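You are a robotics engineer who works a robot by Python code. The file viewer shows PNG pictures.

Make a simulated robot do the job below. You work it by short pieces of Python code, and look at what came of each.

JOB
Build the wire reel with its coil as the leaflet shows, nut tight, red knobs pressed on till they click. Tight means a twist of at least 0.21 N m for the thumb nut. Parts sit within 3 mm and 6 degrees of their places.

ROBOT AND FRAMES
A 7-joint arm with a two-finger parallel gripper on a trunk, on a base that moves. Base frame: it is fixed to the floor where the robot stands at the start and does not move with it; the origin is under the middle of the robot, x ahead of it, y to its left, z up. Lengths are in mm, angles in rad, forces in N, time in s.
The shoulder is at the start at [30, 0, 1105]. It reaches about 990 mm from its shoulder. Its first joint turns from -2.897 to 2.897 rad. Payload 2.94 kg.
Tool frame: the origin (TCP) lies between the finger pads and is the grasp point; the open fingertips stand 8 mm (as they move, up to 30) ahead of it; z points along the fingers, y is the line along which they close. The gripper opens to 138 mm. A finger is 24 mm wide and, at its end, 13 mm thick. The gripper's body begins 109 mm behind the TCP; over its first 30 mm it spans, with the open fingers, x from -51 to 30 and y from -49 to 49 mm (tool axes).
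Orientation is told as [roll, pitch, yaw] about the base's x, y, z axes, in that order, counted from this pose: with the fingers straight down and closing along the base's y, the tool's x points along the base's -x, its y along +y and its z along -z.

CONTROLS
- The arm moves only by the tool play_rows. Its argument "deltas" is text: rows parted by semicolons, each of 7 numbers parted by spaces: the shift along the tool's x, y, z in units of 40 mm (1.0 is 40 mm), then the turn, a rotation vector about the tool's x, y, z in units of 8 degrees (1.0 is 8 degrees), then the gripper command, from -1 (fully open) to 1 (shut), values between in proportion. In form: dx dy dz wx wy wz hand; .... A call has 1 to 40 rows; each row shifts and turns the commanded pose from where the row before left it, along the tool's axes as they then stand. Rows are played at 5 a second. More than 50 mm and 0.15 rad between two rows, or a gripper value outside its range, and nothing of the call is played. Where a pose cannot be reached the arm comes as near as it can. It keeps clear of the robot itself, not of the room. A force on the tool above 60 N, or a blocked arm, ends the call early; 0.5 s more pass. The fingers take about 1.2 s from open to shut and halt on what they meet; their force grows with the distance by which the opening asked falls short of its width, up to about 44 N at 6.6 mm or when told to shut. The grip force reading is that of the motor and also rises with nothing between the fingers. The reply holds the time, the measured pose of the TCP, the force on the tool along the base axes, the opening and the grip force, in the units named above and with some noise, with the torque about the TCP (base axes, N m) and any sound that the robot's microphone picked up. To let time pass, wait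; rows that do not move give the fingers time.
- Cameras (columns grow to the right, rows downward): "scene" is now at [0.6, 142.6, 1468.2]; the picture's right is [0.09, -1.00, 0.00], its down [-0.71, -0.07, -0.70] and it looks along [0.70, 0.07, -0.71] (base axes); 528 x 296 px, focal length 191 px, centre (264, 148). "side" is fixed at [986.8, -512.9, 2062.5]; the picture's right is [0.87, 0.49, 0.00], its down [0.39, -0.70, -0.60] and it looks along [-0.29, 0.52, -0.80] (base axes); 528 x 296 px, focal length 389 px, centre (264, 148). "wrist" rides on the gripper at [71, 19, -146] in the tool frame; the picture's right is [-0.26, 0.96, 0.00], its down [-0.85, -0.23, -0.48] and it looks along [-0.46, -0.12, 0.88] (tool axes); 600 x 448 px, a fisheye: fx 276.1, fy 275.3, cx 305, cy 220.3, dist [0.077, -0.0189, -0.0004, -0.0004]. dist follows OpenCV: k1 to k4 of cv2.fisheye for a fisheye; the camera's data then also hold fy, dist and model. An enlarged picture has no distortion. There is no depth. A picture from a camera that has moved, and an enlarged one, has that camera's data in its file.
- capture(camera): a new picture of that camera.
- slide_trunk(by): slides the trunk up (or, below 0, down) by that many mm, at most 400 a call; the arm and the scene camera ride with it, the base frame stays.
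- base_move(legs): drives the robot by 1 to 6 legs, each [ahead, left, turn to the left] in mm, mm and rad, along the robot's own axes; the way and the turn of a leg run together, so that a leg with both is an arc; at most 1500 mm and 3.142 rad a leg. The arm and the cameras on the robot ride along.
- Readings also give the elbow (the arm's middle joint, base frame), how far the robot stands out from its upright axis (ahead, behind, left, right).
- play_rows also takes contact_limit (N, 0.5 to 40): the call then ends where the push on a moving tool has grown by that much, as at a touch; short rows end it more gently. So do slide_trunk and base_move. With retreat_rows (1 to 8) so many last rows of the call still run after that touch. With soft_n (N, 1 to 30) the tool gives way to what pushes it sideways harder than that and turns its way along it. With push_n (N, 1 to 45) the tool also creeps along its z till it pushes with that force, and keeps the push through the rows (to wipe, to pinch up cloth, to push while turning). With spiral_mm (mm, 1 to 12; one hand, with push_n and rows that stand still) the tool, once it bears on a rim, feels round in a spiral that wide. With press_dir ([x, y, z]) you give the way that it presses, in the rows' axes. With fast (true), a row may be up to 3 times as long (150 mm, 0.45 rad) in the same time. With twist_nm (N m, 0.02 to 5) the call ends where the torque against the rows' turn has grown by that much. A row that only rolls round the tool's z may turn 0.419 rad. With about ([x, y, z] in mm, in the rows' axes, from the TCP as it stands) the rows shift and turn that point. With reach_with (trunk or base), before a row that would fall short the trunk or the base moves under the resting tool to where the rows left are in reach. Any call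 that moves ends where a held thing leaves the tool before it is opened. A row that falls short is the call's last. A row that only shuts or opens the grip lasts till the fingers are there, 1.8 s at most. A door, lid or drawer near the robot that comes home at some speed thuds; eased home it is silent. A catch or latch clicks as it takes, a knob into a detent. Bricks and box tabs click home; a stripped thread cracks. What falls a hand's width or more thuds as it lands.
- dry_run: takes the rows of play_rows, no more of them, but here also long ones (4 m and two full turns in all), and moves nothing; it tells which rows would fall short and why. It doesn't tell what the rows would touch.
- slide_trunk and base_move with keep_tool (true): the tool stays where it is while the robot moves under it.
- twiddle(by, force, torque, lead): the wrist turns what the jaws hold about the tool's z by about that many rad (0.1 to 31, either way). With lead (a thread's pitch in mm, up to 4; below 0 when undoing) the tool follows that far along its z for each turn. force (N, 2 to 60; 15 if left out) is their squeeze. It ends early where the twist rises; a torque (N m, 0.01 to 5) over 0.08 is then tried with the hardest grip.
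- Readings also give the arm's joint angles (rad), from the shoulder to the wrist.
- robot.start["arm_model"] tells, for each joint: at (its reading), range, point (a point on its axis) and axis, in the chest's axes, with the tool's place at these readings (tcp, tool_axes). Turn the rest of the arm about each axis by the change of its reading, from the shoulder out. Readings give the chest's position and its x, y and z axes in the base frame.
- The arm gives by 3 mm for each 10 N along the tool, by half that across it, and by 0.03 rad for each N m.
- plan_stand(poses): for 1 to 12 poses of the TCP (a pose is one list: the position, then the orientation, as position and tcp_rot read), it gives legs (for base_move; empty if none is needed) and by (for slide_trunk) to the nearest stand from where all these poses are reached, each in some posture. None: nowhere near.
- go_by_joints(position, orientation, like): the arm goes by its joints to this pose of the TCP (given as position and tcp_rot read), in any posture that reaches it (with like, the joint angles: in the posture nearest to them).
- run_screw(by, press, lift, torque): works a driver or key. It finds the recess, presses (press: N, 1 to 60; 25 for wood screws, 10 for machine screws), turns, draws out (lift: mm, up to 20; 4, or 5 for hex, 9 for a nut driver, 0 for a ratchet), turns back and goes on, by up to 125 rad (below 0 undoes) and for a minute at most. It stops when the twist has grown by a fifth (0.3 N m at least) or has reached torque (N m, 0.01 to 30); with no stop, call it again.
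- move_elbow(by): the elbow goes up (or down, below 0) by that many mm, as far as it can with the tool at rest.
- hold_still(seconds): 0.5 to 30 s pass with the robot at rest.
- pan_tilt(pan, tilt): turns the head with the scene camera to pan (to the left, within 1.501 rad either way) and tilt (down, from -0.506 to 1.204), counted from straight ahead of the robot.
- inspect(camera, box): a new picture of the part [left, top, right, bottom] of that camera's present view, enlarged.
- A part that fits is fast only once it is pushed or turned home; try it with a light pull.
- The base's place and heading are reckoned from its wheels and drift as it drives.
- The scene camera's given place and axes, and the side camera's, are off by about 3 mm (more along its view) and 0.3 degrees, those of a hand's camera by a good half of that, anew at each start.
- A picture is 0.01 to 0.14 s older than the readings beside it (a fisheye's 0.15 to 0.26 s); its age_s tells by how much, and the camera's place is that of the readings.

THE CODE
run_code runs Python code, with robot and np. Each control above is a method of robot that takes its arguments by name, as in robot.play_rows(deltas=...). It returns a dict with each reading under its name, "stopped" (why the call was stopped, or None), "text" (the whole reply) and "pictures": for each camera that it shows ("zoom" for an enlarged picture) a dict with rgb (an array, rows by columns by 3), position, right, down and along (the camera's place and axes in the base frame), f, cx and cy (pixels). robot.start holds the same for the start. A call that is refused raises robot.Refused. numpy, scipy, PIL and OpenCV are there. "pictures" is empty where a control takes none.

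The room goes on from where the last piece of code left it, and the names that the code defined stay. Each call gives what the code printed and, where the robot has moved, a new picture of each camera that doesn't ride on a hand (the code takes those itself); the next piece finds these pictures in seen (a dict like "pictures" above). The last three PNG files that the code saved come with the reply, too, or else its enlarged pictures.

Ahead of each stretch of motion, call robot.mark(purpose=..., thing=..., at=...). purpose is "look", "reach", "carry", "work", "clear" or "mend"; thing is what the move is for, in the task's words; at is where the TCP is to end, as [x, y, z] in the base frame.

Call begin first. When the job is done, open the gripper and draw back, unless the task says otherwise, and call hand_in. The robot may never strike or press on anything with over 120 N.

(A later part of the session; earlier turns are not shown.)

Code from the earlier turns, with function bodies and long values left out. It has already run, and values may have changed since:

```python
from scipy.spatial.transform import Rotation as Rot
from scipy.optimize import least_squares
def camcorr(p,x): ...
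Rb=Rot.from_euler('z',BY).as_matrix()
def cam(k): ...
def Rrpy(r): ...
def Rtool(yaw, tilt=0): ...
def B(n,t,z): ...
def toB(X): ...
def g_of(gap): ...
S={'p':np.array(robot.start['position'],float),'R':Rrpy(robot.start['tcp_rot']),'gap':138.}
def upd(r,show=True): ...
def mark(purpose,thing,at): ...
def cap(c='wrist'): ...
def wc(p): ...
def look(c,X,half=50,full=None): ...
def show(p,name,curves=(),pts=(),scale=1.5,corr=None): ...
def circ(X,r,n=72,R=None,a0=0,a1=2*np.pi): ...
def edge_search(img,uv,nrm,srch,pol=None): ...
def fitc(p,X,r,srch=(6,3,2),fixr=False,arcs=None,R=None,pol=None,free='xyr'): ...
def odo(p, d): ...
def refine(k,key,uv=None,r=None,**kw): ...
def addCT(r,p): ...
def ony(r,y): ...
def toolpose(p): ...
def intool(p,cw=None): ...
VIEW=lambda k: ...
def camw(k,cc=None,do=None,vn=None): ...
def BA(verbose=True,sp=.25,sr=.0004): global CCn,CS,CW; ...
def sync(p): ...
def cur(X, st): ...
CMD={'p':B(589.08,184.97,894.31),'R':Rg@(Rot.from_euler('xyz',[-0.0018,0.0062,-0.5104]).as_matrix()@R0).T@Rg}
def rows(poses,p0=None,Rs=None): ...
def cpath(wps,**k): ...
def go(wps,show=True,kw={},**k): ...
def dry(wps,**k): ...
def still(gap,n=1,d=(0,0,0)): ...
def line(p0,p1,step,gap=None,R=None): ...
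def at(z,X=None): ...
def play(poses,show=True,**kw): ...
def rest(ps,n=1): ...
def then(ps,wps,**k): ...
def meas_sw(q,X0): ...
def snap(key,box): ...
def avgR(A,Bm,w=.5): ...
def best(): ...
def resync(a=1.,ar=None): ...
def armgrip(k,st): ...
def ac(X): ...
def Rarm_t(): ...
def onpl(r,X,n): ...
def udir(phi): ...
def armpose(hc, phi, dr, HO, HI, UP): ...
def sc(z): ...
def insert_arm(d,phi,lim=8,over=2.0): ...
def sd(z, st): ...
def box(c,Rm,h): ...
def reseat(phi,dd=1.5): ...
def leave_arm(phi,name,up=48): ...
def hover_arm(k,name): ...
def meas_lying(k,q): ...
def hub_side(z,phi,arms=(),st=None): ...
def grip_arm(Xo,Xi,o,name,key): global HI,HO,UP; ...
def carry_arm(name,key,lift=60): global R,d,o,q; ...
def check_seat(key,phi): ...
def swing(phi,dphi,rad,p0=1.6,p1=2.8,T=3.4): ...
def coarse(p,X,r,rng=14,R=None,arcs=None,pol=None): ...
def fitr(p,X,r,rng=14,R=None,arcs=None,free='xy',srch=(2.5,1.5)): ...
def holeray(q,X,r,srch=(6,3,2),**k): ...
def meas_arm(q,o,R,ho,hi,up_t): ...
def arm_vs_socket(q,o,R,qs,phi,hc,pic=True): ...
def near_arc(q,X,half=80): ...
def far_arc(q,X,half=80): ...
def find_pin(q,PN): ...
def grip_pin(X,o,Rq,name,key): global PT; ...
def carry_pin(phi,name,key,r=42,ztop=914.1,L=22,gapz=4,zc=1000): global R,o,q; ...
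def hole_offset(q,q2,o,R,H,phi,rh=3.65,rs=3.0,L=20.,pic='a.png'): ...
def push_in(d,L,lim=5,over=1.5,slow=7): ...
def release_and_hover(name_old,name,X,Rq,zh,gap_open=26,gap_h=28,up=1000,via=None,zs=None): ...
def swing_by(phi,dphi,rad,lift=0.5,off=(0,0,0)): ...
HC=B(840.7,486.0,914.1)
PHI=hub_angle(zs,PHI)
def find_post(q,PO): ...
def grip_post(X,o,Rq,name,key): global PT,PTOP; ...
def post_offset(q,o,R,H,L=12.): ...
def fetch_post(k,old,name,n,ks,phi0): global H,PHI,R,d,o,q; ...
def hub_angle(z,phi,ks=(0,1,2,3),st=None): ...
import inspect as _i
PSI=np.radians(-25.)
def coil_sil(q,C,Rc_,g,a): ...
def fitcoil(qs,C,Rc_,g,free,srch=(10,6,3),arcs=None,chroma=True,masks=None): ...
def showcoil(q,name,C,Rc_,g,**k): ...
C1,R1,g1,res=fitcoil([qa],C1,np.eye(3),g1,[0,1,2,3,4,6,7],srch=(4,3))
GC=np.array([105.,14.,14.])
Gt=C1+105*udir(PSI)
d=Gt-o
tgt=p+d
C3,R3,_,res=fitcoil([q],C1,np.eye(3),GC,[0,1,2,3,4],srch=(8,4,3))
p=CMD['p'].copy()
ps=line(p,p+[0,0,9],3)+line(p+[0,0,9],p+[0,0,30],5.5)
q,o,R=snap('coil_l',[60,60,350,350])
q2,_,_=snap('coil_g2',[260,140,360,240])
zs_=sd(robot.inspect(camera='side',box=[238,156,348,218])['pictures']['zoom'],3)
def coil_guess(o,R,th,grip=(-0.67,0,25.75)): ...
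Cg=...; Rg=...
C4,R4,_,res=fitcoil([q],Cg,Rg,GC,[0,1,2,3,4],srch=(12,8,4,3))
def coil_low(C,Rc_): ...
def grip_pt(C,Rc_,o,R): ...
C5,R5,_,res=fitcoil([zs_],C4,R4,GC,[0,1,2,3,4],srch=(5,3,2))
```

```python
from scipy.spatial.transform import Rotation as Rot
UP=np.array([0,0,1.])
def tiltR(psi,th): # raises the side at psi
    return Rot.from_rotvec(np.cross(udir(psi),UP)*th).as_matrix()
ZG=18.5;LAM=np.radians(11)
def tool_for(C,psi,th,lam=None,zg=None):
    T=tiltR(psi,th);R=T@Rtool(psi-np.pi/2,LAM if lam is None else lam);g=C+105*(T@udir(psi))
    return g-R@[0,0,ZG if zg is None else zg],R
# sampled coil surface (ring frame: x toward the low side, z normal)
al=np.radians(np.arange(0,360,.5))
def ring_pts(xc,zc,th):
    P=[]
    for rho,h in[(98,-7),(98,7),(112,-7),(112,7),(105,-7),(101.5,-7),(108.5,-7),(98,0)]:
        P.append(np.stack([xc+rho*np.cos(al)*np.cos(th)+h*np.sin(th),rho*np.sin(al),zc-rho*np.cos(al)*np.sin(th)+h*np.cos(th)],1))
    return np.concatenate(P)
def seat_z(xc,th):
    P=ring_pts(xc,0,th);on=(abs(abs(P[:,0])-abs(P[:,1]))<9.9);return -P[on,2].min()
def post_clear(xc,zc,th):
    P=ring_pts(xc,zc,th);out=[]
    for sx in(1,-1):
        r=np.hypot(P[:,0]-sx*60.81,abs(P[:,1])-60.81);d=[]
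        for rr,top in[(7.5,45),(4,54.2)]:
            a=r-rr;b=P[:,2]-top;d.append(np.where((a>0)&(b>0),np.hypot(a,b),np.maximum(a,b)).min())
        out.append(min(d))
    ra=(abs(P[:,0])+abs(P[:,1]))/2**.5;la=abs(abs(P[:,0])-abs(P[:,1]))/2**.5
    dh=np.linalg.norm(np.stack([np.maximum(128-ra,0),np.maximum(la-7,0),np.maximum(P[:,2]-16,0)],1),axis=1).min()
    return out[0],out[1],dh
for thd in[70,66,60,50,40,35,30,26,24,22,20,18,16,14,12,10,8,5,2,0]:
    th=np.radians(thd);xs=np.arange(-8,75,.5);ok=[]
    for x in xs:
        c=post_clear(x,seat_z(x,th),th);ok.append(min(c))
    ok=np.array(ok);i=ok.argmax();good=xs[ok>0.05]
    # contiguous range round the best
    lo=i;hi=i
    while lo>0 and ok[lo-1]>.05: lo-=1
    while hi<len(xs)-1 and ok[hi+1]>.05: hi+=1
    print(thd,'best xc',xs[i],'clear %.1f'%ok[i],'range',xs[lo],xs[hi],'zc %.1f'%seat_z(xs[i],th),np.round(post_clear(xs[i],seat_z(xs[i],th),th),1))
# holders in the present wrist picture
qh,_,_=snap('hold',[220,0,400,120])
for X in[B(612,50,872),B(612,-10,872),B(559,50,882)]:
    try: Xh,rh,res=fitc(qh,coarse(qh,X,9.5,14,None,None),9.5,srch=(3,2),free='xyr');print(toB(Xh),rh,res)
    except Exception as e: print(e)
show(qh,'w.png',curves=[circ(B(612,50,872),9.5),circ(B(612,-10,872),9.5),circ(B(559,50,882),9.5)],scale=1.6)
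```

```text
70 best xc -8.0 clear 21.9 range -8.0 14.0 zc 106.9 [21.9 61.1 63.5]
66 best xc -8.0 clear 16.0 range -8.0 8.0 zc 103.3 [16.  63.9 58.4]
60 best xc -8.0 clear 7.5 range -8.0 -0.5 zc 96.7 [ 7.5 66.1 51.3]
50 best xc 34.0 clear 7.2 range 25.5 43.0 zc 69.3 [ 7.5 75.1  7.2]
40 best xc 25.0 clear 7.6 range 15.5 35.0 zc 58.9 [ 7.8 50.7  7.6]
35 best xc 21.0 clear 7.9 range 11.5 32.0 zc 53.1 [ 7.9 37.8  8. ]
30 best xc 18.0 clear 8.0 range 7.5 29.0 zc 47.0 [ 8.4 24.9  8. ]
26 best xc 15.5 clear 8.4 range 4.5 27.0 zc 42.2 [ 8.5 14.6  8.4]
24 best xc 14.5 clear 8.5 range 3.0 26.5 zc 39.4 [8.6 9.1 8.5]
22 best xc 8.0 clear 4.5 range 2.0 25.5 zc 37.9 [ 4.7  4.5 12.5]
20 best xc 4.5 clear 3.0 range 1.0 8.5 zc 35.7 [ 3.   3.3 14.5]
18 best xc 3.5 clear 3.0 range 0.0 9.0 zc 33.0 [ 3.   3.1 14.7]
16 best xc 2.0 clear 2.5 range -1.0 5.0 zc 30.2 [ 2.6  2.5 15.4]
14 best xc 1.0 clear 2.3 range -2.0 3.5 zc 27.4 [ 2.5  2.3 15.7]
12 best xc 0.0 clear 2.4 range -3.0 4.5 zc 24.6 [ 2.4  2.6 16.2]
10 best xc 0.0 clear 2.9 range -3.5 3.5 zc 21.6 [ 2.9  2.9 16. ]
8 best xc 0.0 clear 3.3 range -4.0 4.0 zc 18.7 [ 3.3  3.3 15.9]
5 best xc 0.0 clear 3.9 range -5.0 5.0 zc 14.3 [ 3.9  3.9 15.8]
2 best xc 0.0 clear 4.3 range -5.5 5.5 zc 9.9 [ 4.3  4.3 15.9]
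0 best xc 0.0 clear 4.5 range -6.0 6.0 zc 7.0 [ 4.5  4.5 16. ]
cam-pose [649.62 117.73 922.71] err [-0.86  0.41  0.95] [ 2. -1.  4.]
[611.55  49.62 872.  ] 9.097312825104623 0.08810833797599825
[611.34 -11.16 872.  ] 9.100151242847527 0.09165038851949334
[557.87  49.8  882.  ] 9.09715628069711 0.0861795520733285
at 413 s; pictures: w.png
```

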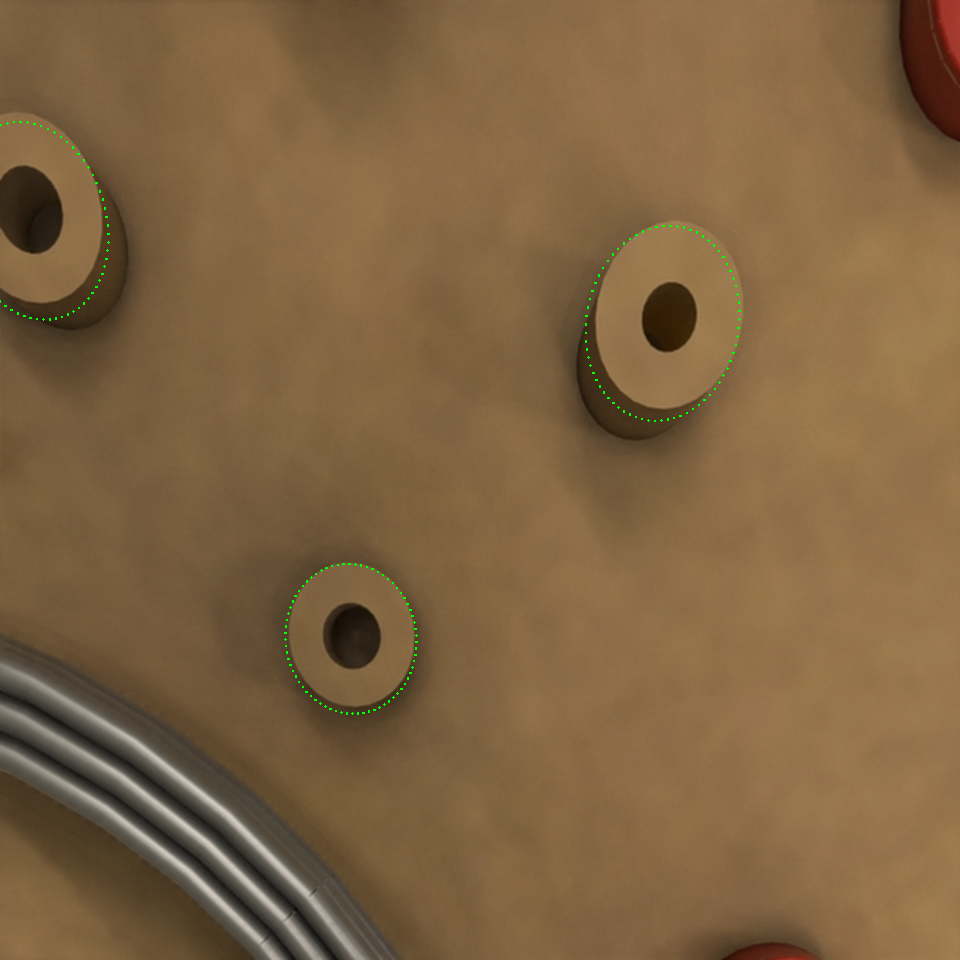

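```python
XT={}
for thd in[70,66,63,60,55]:
    th=np.radians(thd);xs=np.arange(30,70,.5);ok=np.array([min(post_clear(x,seat_z(x,th),th)) for x in xs]);i=ok.argmax();XT[thd]=xs[i]
    print(thd,xs[i],ok[i].round(1),xs[ok>.05][[0,-1]],seat_z(xs[i],th).round(1))
THS=np.array([0,5,10,12,14,16,18,20,22,24,26,30,35,40,50,55,60,63,66,70.]);XCS=np.array([0,0,0,.3,1,2,3.2,4.5,6.3,8.3,10.2,14,19,23.5,33.5,XT[55],XT[60],XT[63],XT[66],XT[70]])
def xc_of(th): return np.interp(np.degrees(th),THS,XCS)
ZA=909.1
def reel_pose(th,psi,dz=0,dx=0):
    x=xc_of(th)+dx;return at(ZA+seat_z(x,th)+dz,HC-udir(psi)*x)
def tray_pose(L,psi,th,dz=0):
    # L: lowest point (bottom outer edge) on the tray
    T=tiltR(psi,th);return L+T@(112*udir(psi)+7*UP)+dz*UP
PG=np.radians(65.);PR=PHI+np.pi/4
Ct=B(712.1,19.3,872);L=at(858.9,Ct-112*udir(PG))
seq=[(B(608,15,905),Rtool(np.pi/2)),(B(640,-40,935),Rtool(.5,.1))]
seq+=[tool_for(tray_pose(L,PG,np.radians(a)),PG,np.radians(a)) for a in(2,15,30,45,55,63)]
Cm=tray_pose(L,PG,np.radians(63));Ce=reel_pose(np.radians(63),PR)
for s in(0,.25,.5,.75,1):
    seq.append(tool_for(at(1085,Cm+(Ce-Cm)*s),PG+(PR-PG)*s,np.radians(63)))
seq+=[tool_for(reel_pose(np.radians(a),PR),PR,np.radians(a)) for a in(63,50,40,30,20,10,0)]
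SH=np.array([129.,326.,1215.])
for p_,R_ in seq:
    w=p_-R_[:,2]*272;c=p_+R_@[80,19,-160];print(np.round(toB(p_)),'wrist',np.round(toB(w)),round(np.linalg.norm(w-SH)),'cam',np.round(toB(c)))
print(robot.dry_run(deltas=rows([(a,b,4) for a,b in seq]))['text'])
print(robot.start['arm_model'])
```

```text
70 56.0 6.6 [49.  63.5] 84.8
66 51.0 6.7 [44. 59.] 82.4
63 47.5 6.8 [40.5 55.5] 80.2
60 44.0 6.8 [37.  52.5] 77.8
55 39.0 7.0 [31.  47.5] 73.8
[608.  15. 905.] wrist [ 608.   15. 1177.] 537 cam [ 589.  -65. 1065.]
[640. -40. 935.] wrist [ 616.  -53. 1206.] 583 cam [ 547.  -69. 1086.]
[665. -73. 892.] wrist [ 622.  -43. 1158.] 584 cam [ 576.   -6. 1033.]
[670. -62. 939.] wrist [ 653.   23. 1197.] 570 cam [ 595.   34. 1071.]
[682. -37. 989.] wrist [ 692.  106. 1220.] 569 cam [ 620.   89. 1102.]
[ 699.   -1. 1030.] wrist [ 732.  192. 1219.] 583 cam [ 648.  148. 1117.]
[ 712.   28. 1051.] wrist [ 758.  248. 1204.] 600 cam [ 667.  189. 1117.]
[ 724.   53. 1064.] wrist [ 778.  291. 1185.] 617 cam [ 682.  222. 1111.]
[ 724.   53. 1187.] wrist [ 778.  291. 1308.] 624 cam [ 682.  222. 1234.]
[ 750.  163. 1187.] wrist [ 752.  406. 1308.] 605 cam [ 674.  318. 1234.]
[ 777.  273. 1187.] wrist [ 727.  512. 1308.] 607 cam [ 669.  409. 1234.]
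[ 804.  386. 1187.] wrist [ 704.  607. 1308.] 625 cam [ 669.  495. 1234.]
[ 831.  499. 1187.] wrist [ 685.  694. 1308.] 656 cam [ 676.  577. 1234.]
[ 831.  499. 1091.] wrist [ 685.  694. 1212.] 649 cam [ 676.  577. 1139.]
[ 846.  466. 1070.] wrist [ 714.  631. 1242.] 639 cam [ 697.  531. 1147.]
[ 856.  443. 1050.] wrist [ 738.  578. 1254.] 637 cam [ 713.  495. 1146.]
[ 865.  423. 1025.] wrist [ 763.  523. 1257.] 639 cam [ 730.  457. 1139.]
[874. 404. 998.] wrist [ 789.  466. 1249.] 647 cam [ 747.  420. 1125.]
[879. 393. 967.] wrist [ 812.  414. 1230.] 659 cam [ 762.  388. 1103.]
[881. 389. 934.] wrist [ 834.  367. 1201.] 675 cam [ 774.  361. 1076.]
every row is in reach
{'at': [-0.50091, -0.20909, -0.5777, 1.77989, -0.11362, 1.53816, -0.06283], 'range': [[-2.86234, 2.86234], [-1.46608, 2.05949], [-2.56563, 2.56563], [0.03491, 2.56563], [-2.86234, 2.86234], [-2.00713, 2.00713], [-3.00197, 3.00197]], 'point': [[30.0, 0.0, -140.0], [30.0, 0.0, 0.0], [10.3, -10.8, 105.6], [-2.0, -38.8, 358.1], [110.6, -49.8, 388.4], [348.0, -64.8, 380.5], [348.0, -64.8, 310.5]], 'axis': [[0.0, 0.0, -1.0], [-0.4801, 0.8772, 0.0], [-0.1821, -0.0997, 0.9782], [0.0663, 0.9913, 0.1134], [0.9975, -0.063, -0.0329], [0.063, 0.998, 0.0], [-0.0002, 0.0, -1.0]], 'slides': [False, False, False, False, False, False, False], 'tcp': [347.9, -64.8, 108.5], 'tool_axes': [[-1.0, 0.0001, 0.0002], [0.0001, 1.0, 0.0], [-0.0002, 0.0, -1.0]]}
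at 413 s; pictures: scene, side
```

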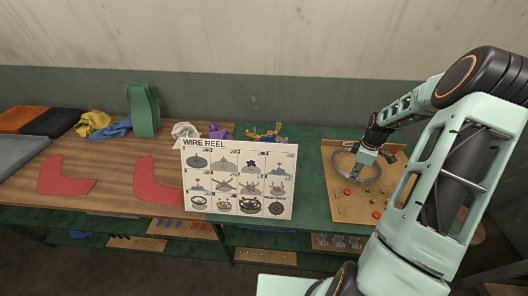

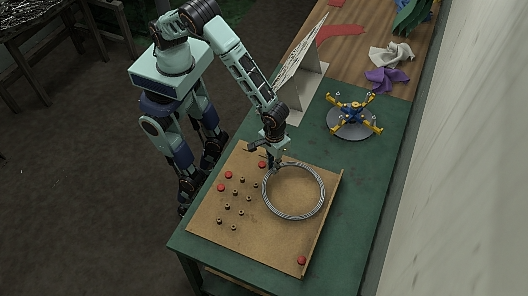

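```python
LAM=np.radians(9)
g0=(o+R@[0,.4,26.8])[:2];c0=C4[:2].copy();u0=(g0-c0)/np.linalg.norm(g0-c0);LEN=215.
Ct=B(712.0,19.2,872)
def tract(ge,n=200):
    L=g0-LEN*u0;out=[]
    for s in np.linspace(0,1,n+1):
        g=g0+(ge-g0)*s;u=(g-L)/np.linalg.norm(g-L);L=g-LEN*u;out.append((g,u,L))
    return out
ge=least_squares(lambda x:(lambda e:e[0]-104.8*e[1])(tract(x)[-1])-Ct[:2],B(607,14,0)[:2]).x
tr=tract(ge);print(toB(np.r_[ge,0]),'low point',toB(np.r_[tr[0][2],0]),toB(np.r_[tr[-1][2],0]))
p=CMD['p'].copy();Rs_=CMD['R'].copy();ps=[];n=11
for i in range(1,n+1):
    s=i/n;s=s-np.sin(2*np.pi*s)/(2*np.pi)*.8;g,u,_=tr[int(round(s*200))]
    a=np.arctan2(u0[0]*u[1]-u0[1]*u[0],u0@u)
    ps.append((p+np.r_[g-g0,-2.5*min(1,i/2)-4*s],Rot.from_euler('z',a).as_matrix()@Rs_,4))
print(np.degrees(a))
mark('mend','coil',ps[-1][0]-[0,0,11])
r=play(rest(ps,3))
q,o,R=snap('coil_m',[60,40,380,360])
Cg,Rg=coil_guess(o,R,-0.10,(0,.4,26.8))
C4,R4,_,res=fitcoil([q],Cg,Rg,GC,[0,1,2,3,4],srch=(10,8,4,3));print(toB(C4),Rb.T@R4[:,2]*1000,res,'grip',grip_pt(C4,R4,o,R),'low',coil_low(C4,R4))
showcoil(q,'w.png',C4,R4,GC,curves=[circ(B(611.5,49.6,872),9),circ(B(611.3,-11.2,872),9)],scale=1.8)
```

```text
[607.89   7.19   0.  ] low point [845.91  31.01   0.  ] [821.47  31.83   0.  ]
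30.427223738189607
t=415.8 B [608.09   7.83 914.8 ] F [ 1.2  -0.02 -6.  ] T [-0.03  0.24  0.05] gap 14.6 43.6 err [-1.01  1.25 -0.47] [-3.  1. -5.]
     ['mean force: [0.35, 0.13, -5.43]']
cam-pose [608.73   8.21 914.71] err [-0.37  1.63 -0.56] [-4. -0. -5.]
[712.23  19.03 876.62] [105.39  11.53 994.36] 0.24721357633695998 grip [-0.    0.33 26.95] low 858.0215307588445
at 416 s; pictures: scene, side, w.png
```

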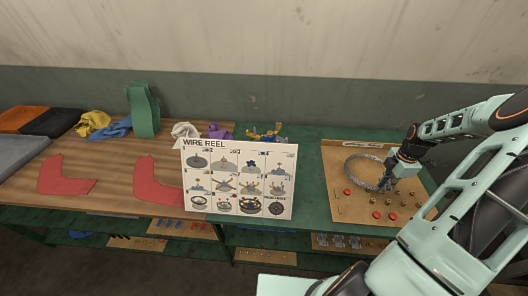

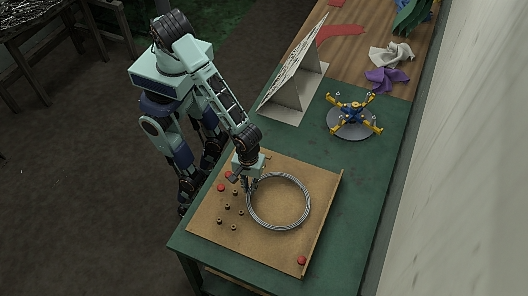

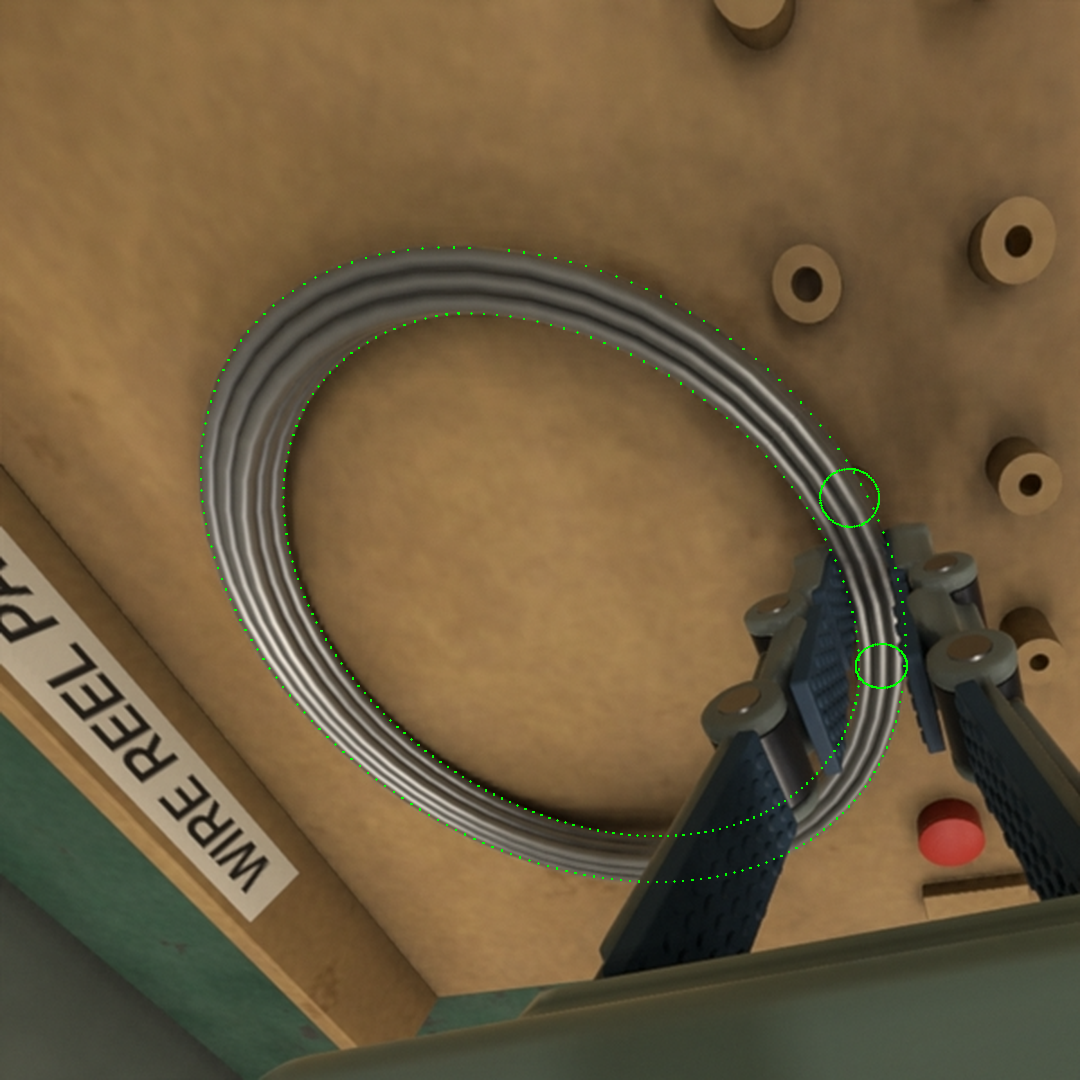

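```python
p=CMD['p'].copy();mark('mend','coil',p-[0,0,8.5])
r=play(line(p,p-[0,0,6],3)+line(p-[0,0,6],p-[0,0,9.5],1.2),contact_limit=5.2)
print(toB(CMD['p']-p),r['stopped'])
q,o,R=snap('coil_m2',[60,40,380,360])
Cg,Rg=coil_guess(o,R,-0.07,(0,.4,26.8))
C4,R4,_,res=fitcoil([q],Cg,Rg,GC,[0,1,2,3,4],srch=(10,8,4,3));print(toB(C4),Rb.T@R4[:,2]*1000,res,'grip',grip_pt(C4,R4,o,R),'low',coil_low(C4,R4))
```

```text
t=417.1 B [607.61   8.08 908.4 ] F [-1.3   0.03 -1.  ] T [0.12 0.15 0.02] gap 14.1 43.8 err [-1.49  1.5   2.63] [ 1. -3. -5.]
[ 0.   0.  -9.5] None
cam-pose [609.38   7.6  908.52] err [0.28 1.03 2.76] [ 0. -7. -6.]
[713.54  18.47 874.23] [ 67.69   4.06 997.7 ] 0.2487238049939765 grip [-0.    0.22 27.18] low 859.8060554282245
at 417 s; pictures: scene, side, 467_zoom.png
```

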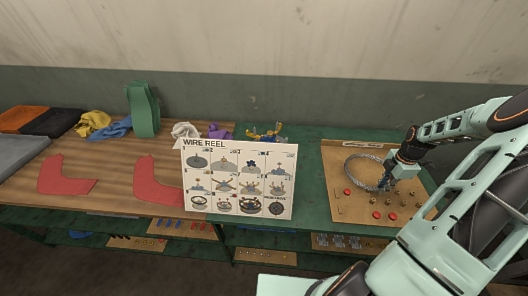

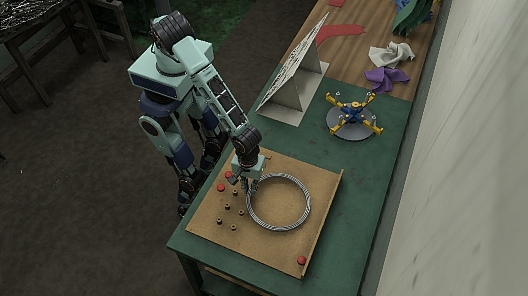

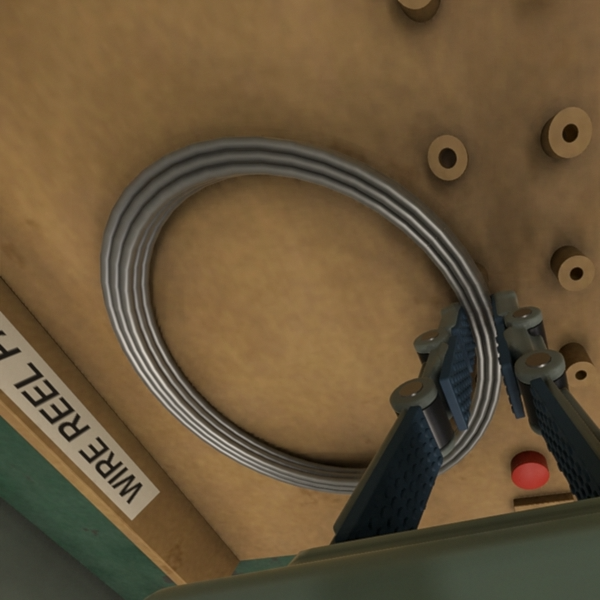

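```python
Cr=B(712.8,18.8,873.2);nr_=B(.067,0,1);nr_/=np.linalg.norm(nr_)
def grasp_pose(C,n,psi,zg):
    T=Rot.from_rotvec(np.cross(UP,n)).as_matrix();R=T@Rtool(psi-np.pi/2,LAM);return C+105*(T@udir(psi))-R@[0,0,zg],R
pg,Rg=grasp_pose(Cr,nr_,PG,18.5)
def lowest_tip(p,R,gap=26): return min((p+R@[x,y,30.4])[2] for x in(-12,12) for y in(-gap/2-13,gap/2+13))
print(toB(pg),lowest_tip(pg,Rg))
p=CMD['p'].copy();mark('mend','coil',pg)
ps=[(p+[0,0,.5],CMD['R'],13),(p+[0,0,1],CMD['R'],17),(p+[0,0,1.5],CMD['R'],24),(p+[0,0,2],CMD['R'],28)]
ph=pg-Rg[:,2]*30
ps=then(ps,[(at(932,p),None,28),(B(628,-45,940),Rtool(.55,.08),28),(ph-Rg[:,2]*8,Rg,28),(ph,Rg,28)],v=160)
t=robot.dry_run(deltas=rows(ps))['text'];assert 'every row' in t,t
print(len(ps),[round(lowest_tip(a,b)) for a,b,_ in ps])
play(rest(ps,3))
q,o,R=snap('coil_r',[270,60,590,380])
C4,R4,_,res=fitcoil([q],Cr,Rot.from_rotvec(np.cross(UP,nr_)).as_matrix(),GC,[0,1,2,3,4],srch=(12,8,4,3));print(toB(C4),Rb.T@R4[:,2]*1000,res,'grip',grip_pt(C4,R4,o,R),'low',coil_low(C4,R4))
showcoil(q,'w.png',C4,R4,GC,scale=1.8)
zf=robot.capture(camera='wrist')['pictures']['wrist'];show(zf,'w2.png',scale=1.6)
```

```text
[667.13 -75.14 894.57] 862.4348468057597
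25 [876, 876, 877, 877, 886, 901, 902, 903, 904, 905, 905, 906, 907, 908, 908, 908, 907, 906, 905, 904, 903, 902, 901, 896, 892]
t=423.7 B [664.82 -71.09 925.5 ] F [-0.1   0.01 -0.2 ] T [ 0.01 -0.    0.01] gap 28.2 0.1 err [-0.04  2.06  1.08] [ 6.  4. -4.]
     ['mean force: [0.19, 0.03, 0.2]']
cam-pose [665.83 -71.68 925.48] err [0.96 1.47 1.06] [ 2.  6. -2.]
[713.6   18.41 872.96] [ 72.48   2.93 997.37] 0.29385263436568526 grip [ 3.74 -1.56 48.65] low 858.0191482280342
at 424 s; pictures: scene, side, w.png, w2.png
```

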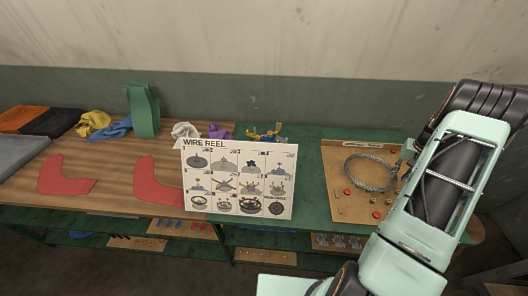

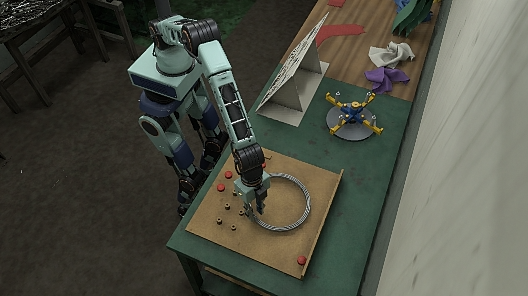

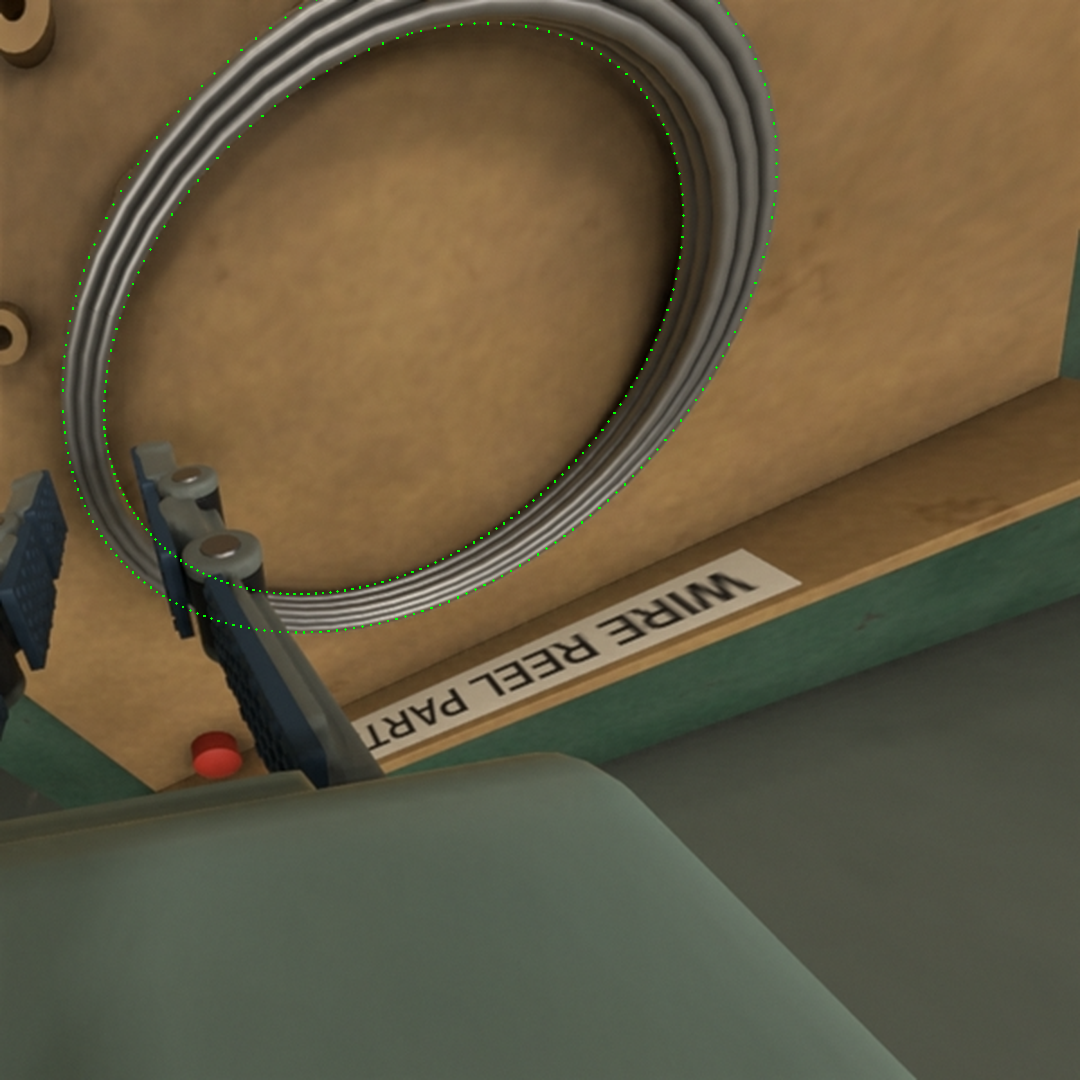

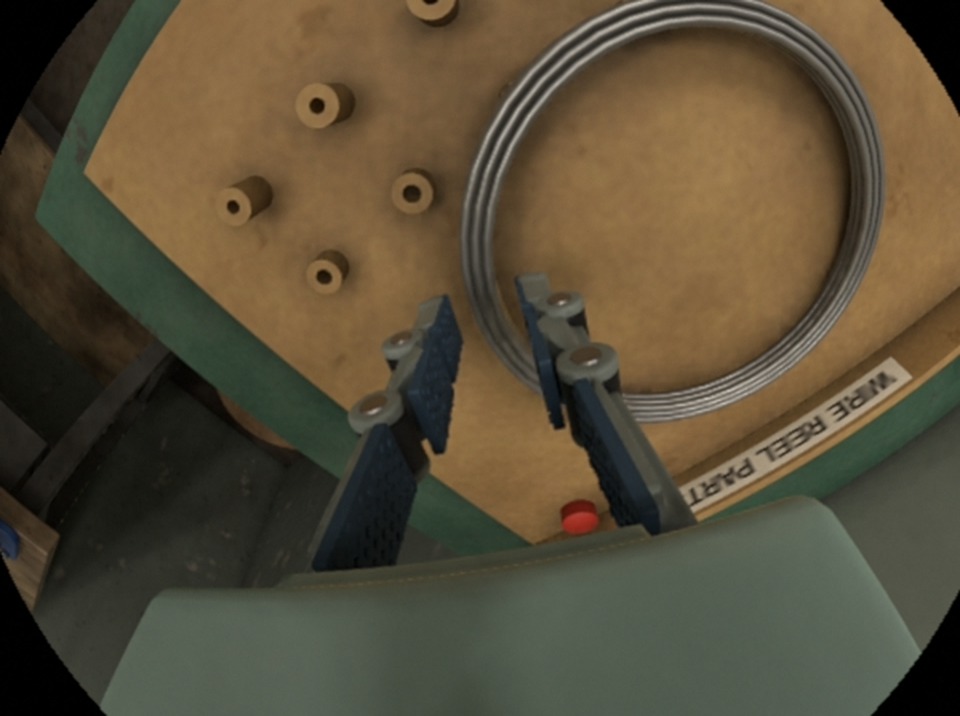

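```python
pg,Rg2=grasp_pose(C4,R4[:,2],PG,17.3)
d=pg-o;print(toB(d),lowest_tip(pg,Rg2),Rb.T@Rot.from_matrix(Rg2@R.T).as_rotvec()*1000)
p=CMD['p'].copy();tgt=p+d;mark('reach','coil',tgt);zt=CMD['R'][:,2]
ps=cpath([(tgt-zt*18,None,26),(tgt-zt*3,None,24)],v=60)+line(tgt-zt*3,tgt,1.5,gap=24)
r=play(ps,contact_limit=6)
r=play([(CMD['p'],CMD['R'],g) for g in (20,16,13,10,6,0,0)])
def coil_in_wrist(key,Cg,Rg,srch=(10,7,4,3)):
    global q,o,R
    q,o,R=snap(key,[285,0,595,310])
    C,Rr,_,res=fitcoil([q],Cg,Rg,GC,[0,1,2,3,4],srch=srch)
    nt=R.T@Rr[:,2]
    print('coil',toB(C),'tilt %.2f'%np.degrees(np.arccos(Rr[2,2])),'res %.2f'%res,'| in tool',R.T@(C-o),'sag %.2f lean %.2f'%(np.degrees(np.arcsin(nt[1])),np.degrees(np.arcsin(-nt[0]))),'grip',grip_pt(C,Rr,o,R),'low %.1f'%coil_low(C,Rr))
    return C,Rr
C4,R4=coil_in_wrist('coil_r2',C4,R4)
showcoil(q,'w.png',C4,R4,GC,scale=1.6)
q2,_,_=snap('coil_g2',[260,140,360,240]);show(q2,'w2.png',scale=1.3)
```

```text
[  2.31  -3.87 -31.8 ] 861.4433931563094 [-4.63 -0.79  2.12]
t=425.8 B [665.33 -75.97 892.9 ] F [0.66 0.54 0.3 ] T [-0.01 -0.01  0.03] gap 23.6 0.0 err [-1.85  1.06  0.29] [ 6.  1. -3.]
t=427.6 B [665.42 -76.08 892.8 ] F [0.84 0.32 0.8 ] T [ 0.01 -0.04 -0.06] gap 15.4 27.2 err [-1.76  0.95  0.19] [ 5.  0. -4.]
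     ['mean force: [0.14, 0.16, -0.26]']
cam-pose [667.01 -76.67 892.38] err [-0.16  0.35 -0.24] [ 2.  2. -5.]
coil [713.34  17.16 872.81] tilt 4.27 res 0.35 | in tool [ -0.38 105.13  16.77] sag 0.41 lean 9.16 grip [-1.42  0.13 16.18] low 857.7
cam-pose [667.01 -76.67 892.38] err [-0.16  0.35 -0.24] [ 2.  2. -5.]
at 428 s; pictures: scene, side, w.png, w2.png
```

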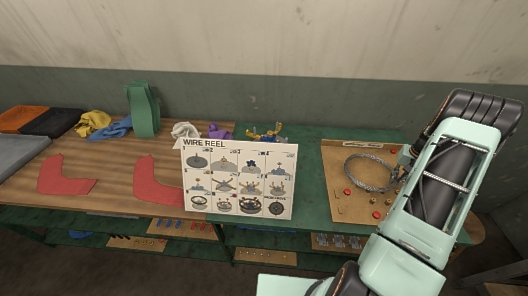

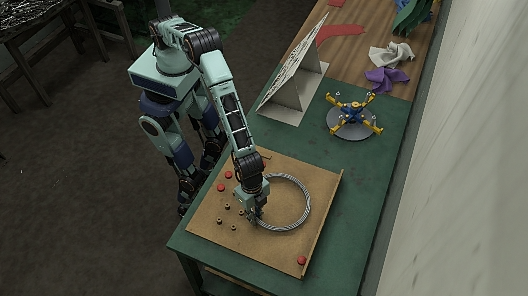

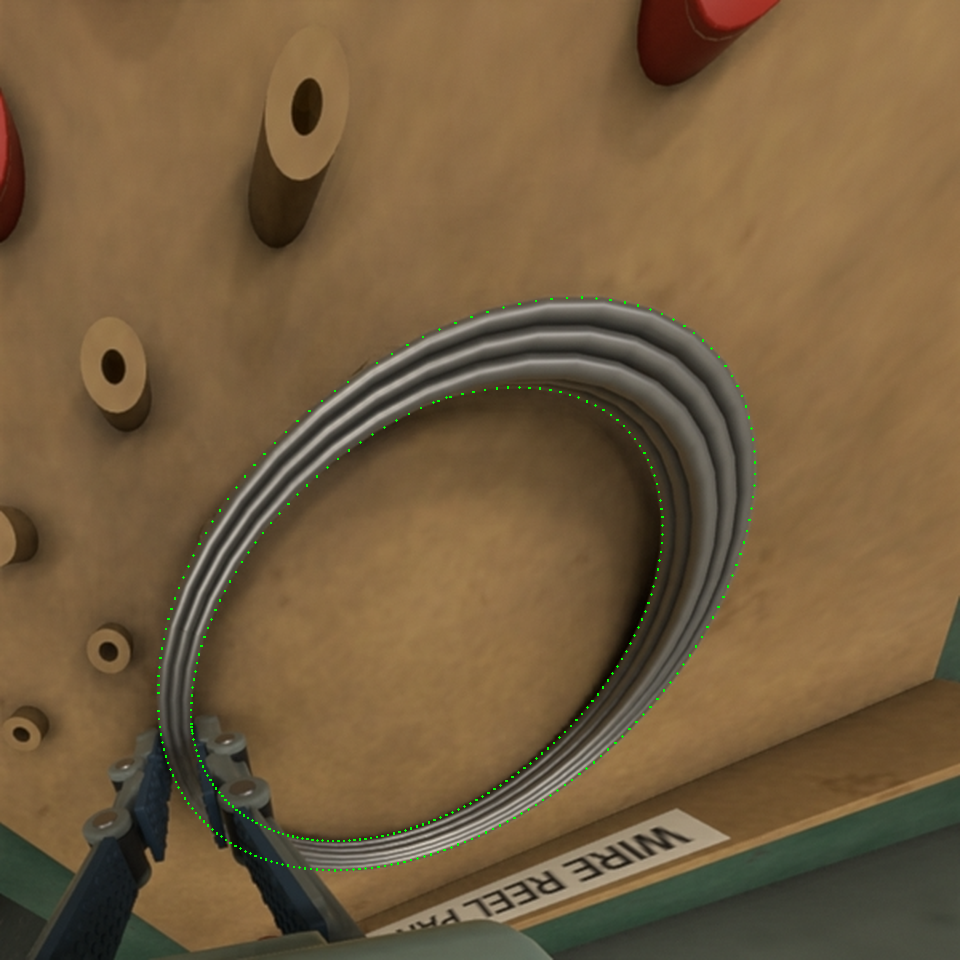

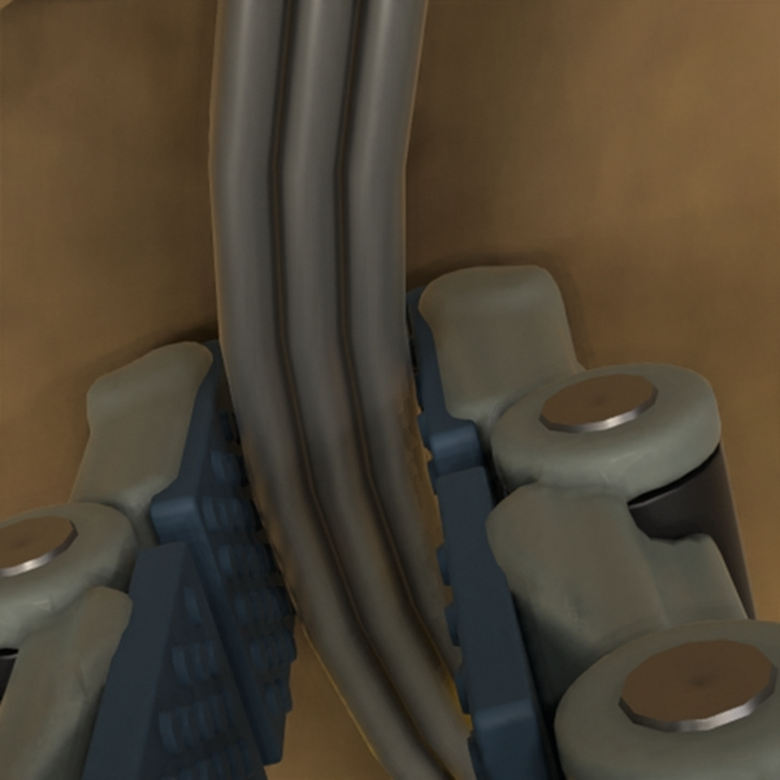

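```python
r=robot.hold_still(seconds=0.7);upd(r)
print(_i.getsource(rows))
import re
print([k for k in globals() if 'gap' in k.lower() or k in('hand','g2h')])
```

```text
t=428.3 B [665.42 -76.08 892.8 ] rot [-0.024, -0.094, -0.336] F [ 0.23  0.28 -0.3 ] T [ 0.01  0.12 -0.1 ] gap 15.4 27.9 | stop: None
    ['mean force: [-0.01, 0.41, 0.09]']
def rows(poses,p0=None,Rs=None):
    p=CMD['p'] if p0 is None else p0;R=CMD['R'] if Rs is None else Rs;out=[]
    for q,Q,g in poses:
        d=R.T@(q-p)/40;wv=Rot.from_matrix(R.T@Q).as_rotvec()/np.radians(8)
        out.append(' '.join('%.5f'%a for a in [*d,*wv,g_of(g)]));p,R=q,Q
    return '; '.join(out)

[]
at 428 s; pictures: scene, side
```

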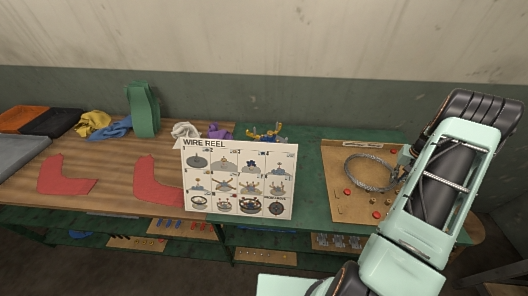

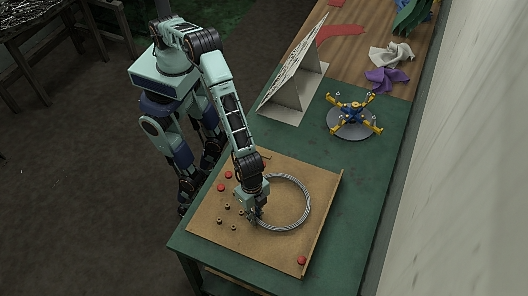

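```python
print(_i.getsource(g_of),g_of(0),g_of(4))
mark('reach','coil',CMD['p'])
r=play([(CMD['p'],CMD['R'],g) for g in (4,4,4)])
print(r['text'])
```

```text
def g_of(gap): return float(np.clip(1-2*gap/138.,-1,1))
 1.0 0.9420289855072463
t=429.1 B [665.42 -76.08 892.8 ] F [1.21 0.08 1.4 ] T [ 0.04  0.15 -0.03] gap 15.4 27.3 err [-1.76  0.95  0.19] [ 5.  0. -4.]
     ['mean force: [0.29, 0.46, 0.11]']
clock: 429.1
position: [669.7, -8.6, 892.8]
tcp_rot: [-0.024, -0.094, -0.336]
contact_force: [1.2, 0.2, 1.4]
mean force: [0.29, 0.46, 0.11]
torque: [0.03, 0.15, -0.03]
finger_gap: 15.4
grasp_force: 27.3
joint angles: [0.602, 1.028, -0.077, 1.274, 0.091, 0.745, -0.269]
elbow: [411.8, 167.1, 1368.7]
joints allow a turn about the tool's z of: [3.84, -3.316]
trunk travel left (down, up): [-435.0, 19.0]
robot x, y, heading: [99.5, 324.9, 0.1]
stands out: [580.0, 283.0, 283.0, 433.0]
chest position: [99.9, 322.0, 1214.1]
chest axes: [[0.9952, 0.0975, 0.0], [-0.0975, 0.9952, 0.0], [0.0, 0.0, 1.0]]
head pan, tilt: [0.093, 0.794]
at 429 s; pictures: scene, side
```

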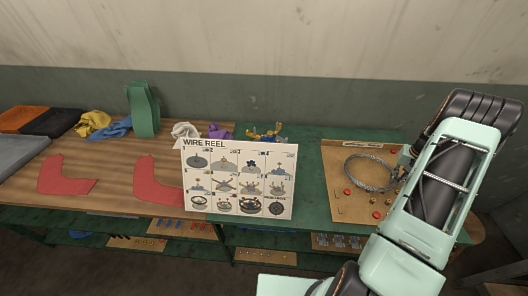

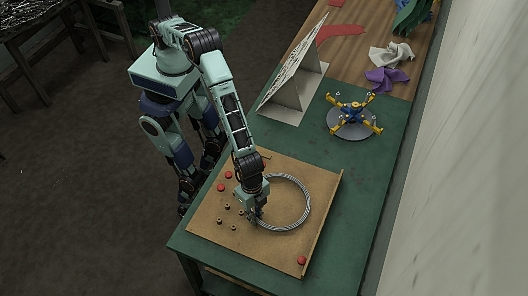

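```python
mark('mend','coil',CMD['p'])
r=play([(CMD['p'],CMD['R'],g) for g in (19.5,19.5,4,4,4,4)])
C4,R4=coil_in_wrist('coil_r3',C4,R4,srch=(5,3))
```

```text
t=431.3 B [665.42 -76.08 892.7 ] F [-0.58  0.26  0.  ] T [ 0.01  0.08 -0.17] gap 15.4 43.5 err [-1.76  0.95  0.09] [5. 0. 0.]
     ['mean force: [0.05, 0.18, 0.02]']
cam-pose [667.06 -76.69 892.34] err [-0.12  0.33 -0.27] [ 0.  2. -0.]
coil [713.34  17.25 872.73] tilt 4.25 res 0.42 | in tool [ -0.76 105.22  16.76] sag 0.33 lean 9.18 grip [-1.41  0.22 16.25] low 857.6
at 431 s; pictures: scene, side, 484_zoom.png
```

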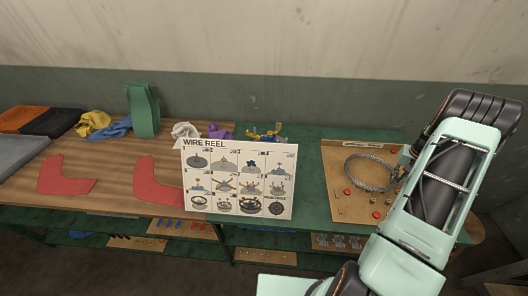

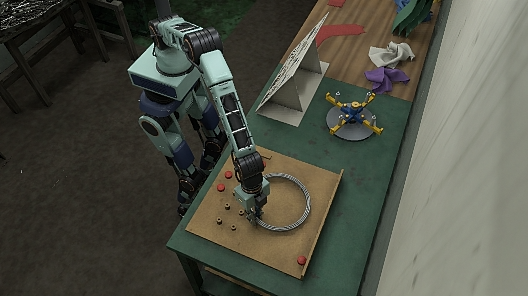

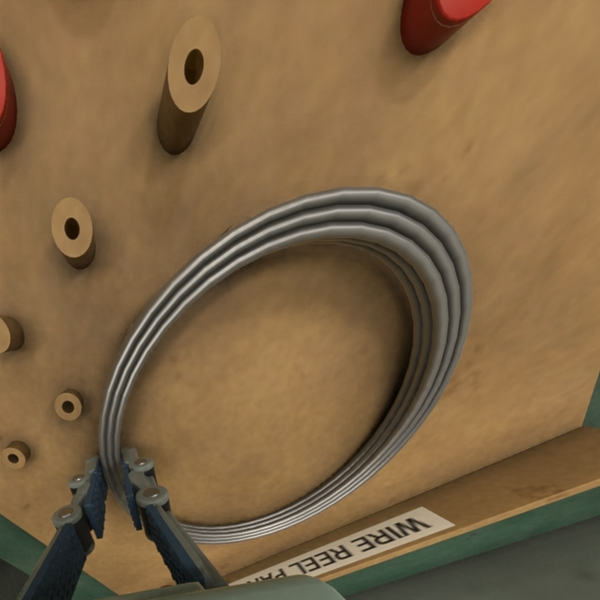

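```python
def rollpath(C,n0,psi,th_end,N=400):
    v0=np.cross(UP,n0);v0=v0/np.linalg.norm(v0)*np.arcsin(np.linalg.norm(v0));axv=np.cross(udir(psi),UP)
    Tp=Rot.from_rotvec(v0).as_matrix();T0=Tp.copy();out=[(0,C.copy(),np.eye(3))]
    for th in np.linspace(0,th_end,N+1)[1:]:
        T=Rot.from_rotvec(th*axv+v0*max(0,1-th/np.radians(22))).as_matrix();n=Tp[:,2];dn=-UP+n*n[2];dn/=np.linalg.norm(dn)
        L=C+111.3*dn-6.3*n;C=L+T@Tp.T@(C-L);Tp=T;out.append((th,C.copy(),T@T0.T))
    return out
TH=np.radians(63)
n0=B(.069,.002,1);n0/=np.linalg.norm(n0)
rp=rollpath(C4,n0,PG,TH);p=CMD['p'].copy();Rs_=CMD['R'].copy();ps=[];n=17
for i in range(1,n+1):
    s=i/n;s=s-np.sin(2*np.pi*s)/(2*np.pi)*.7;th,C,T=rp[int(round(s*400))]
    dz=2.5*min(1,i/2)+5*np.clip((np.degrees(th)-55)/8,0,1)
    ps.append((C+T@(p-C4)+dz*UP,T@Rs_,4))
ps+=[(ps[-1][0]+UP*a,ps[-1][1],4) for a in(5,10,13)]
Cexp=C+UP*(dz+13);Rexp=T@R4
t=robot.dry_run(deltas=rows(ps))['text'];assert 'every row' in t,t
print(toB(Cexp),coil_low(Cexp,Rexp),toB(ps[-1][0]))
mark('carry','coil',B(881,389,934))
r=play(rest(ps,3))
CT=R.T@(C4-o);RT=R.T@R4
def coil_now(key,dsag=0,srch=(10,7,4,3)):
    global CT,RT
    z=robot.inspect(camera='wrist',box=[285,0,595,310])['pictures']['zoom'];o_,R_=toolpose(z)
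    Ts=Rot.from_rotvec([np.radians(dsag),0,0]).as_matrix();g=np.array([0,0,16.3])
    C,Rr=coil_in_wrist(key,o_+R_@(g+Ts@(CT-g)),R_@Ts@RT,srch);return C,Rr
C5,R5=coil_now('coil_up',2)
showcoil(q,'w.png',C5,R5,GC,scale=1.6);print(r['joint angles'],r['elbow'])
```

```text
[740.7   77.39 981.21] 878.8831091987809 [ 723.83   48.6  1082.7 ]
t=436.6 B [ 722.9    48.76 1083.7 ] F [-0.03 -0.3  -8.6 ] T [-0.23  0.08  0.03] gap 15.4 43.9 err [-0.93  0.16  1.  ] [3. 3. 2.]
     ['mean force: [-0.12, 0.17, -8.54]']
cam-pose [ 723.46   49.44 1083.69] err [-0.37  0.84  0.99] [1. 4. 4.]
coil [736.69  75.97 982.  ] tilt 64.35 res 0.31 | in tool [  1.79 104.02  19.95] sag 1.47 lean 8.98 grip [-1.18 -0.92 17.68] low 878.8
[-0.354, 1.126, -0.752, 1.208, -0.45, 1.197, 0.443] [439.5, 451.8, 1348.3]
at 437 s; pictures: scene, side, w.png
```

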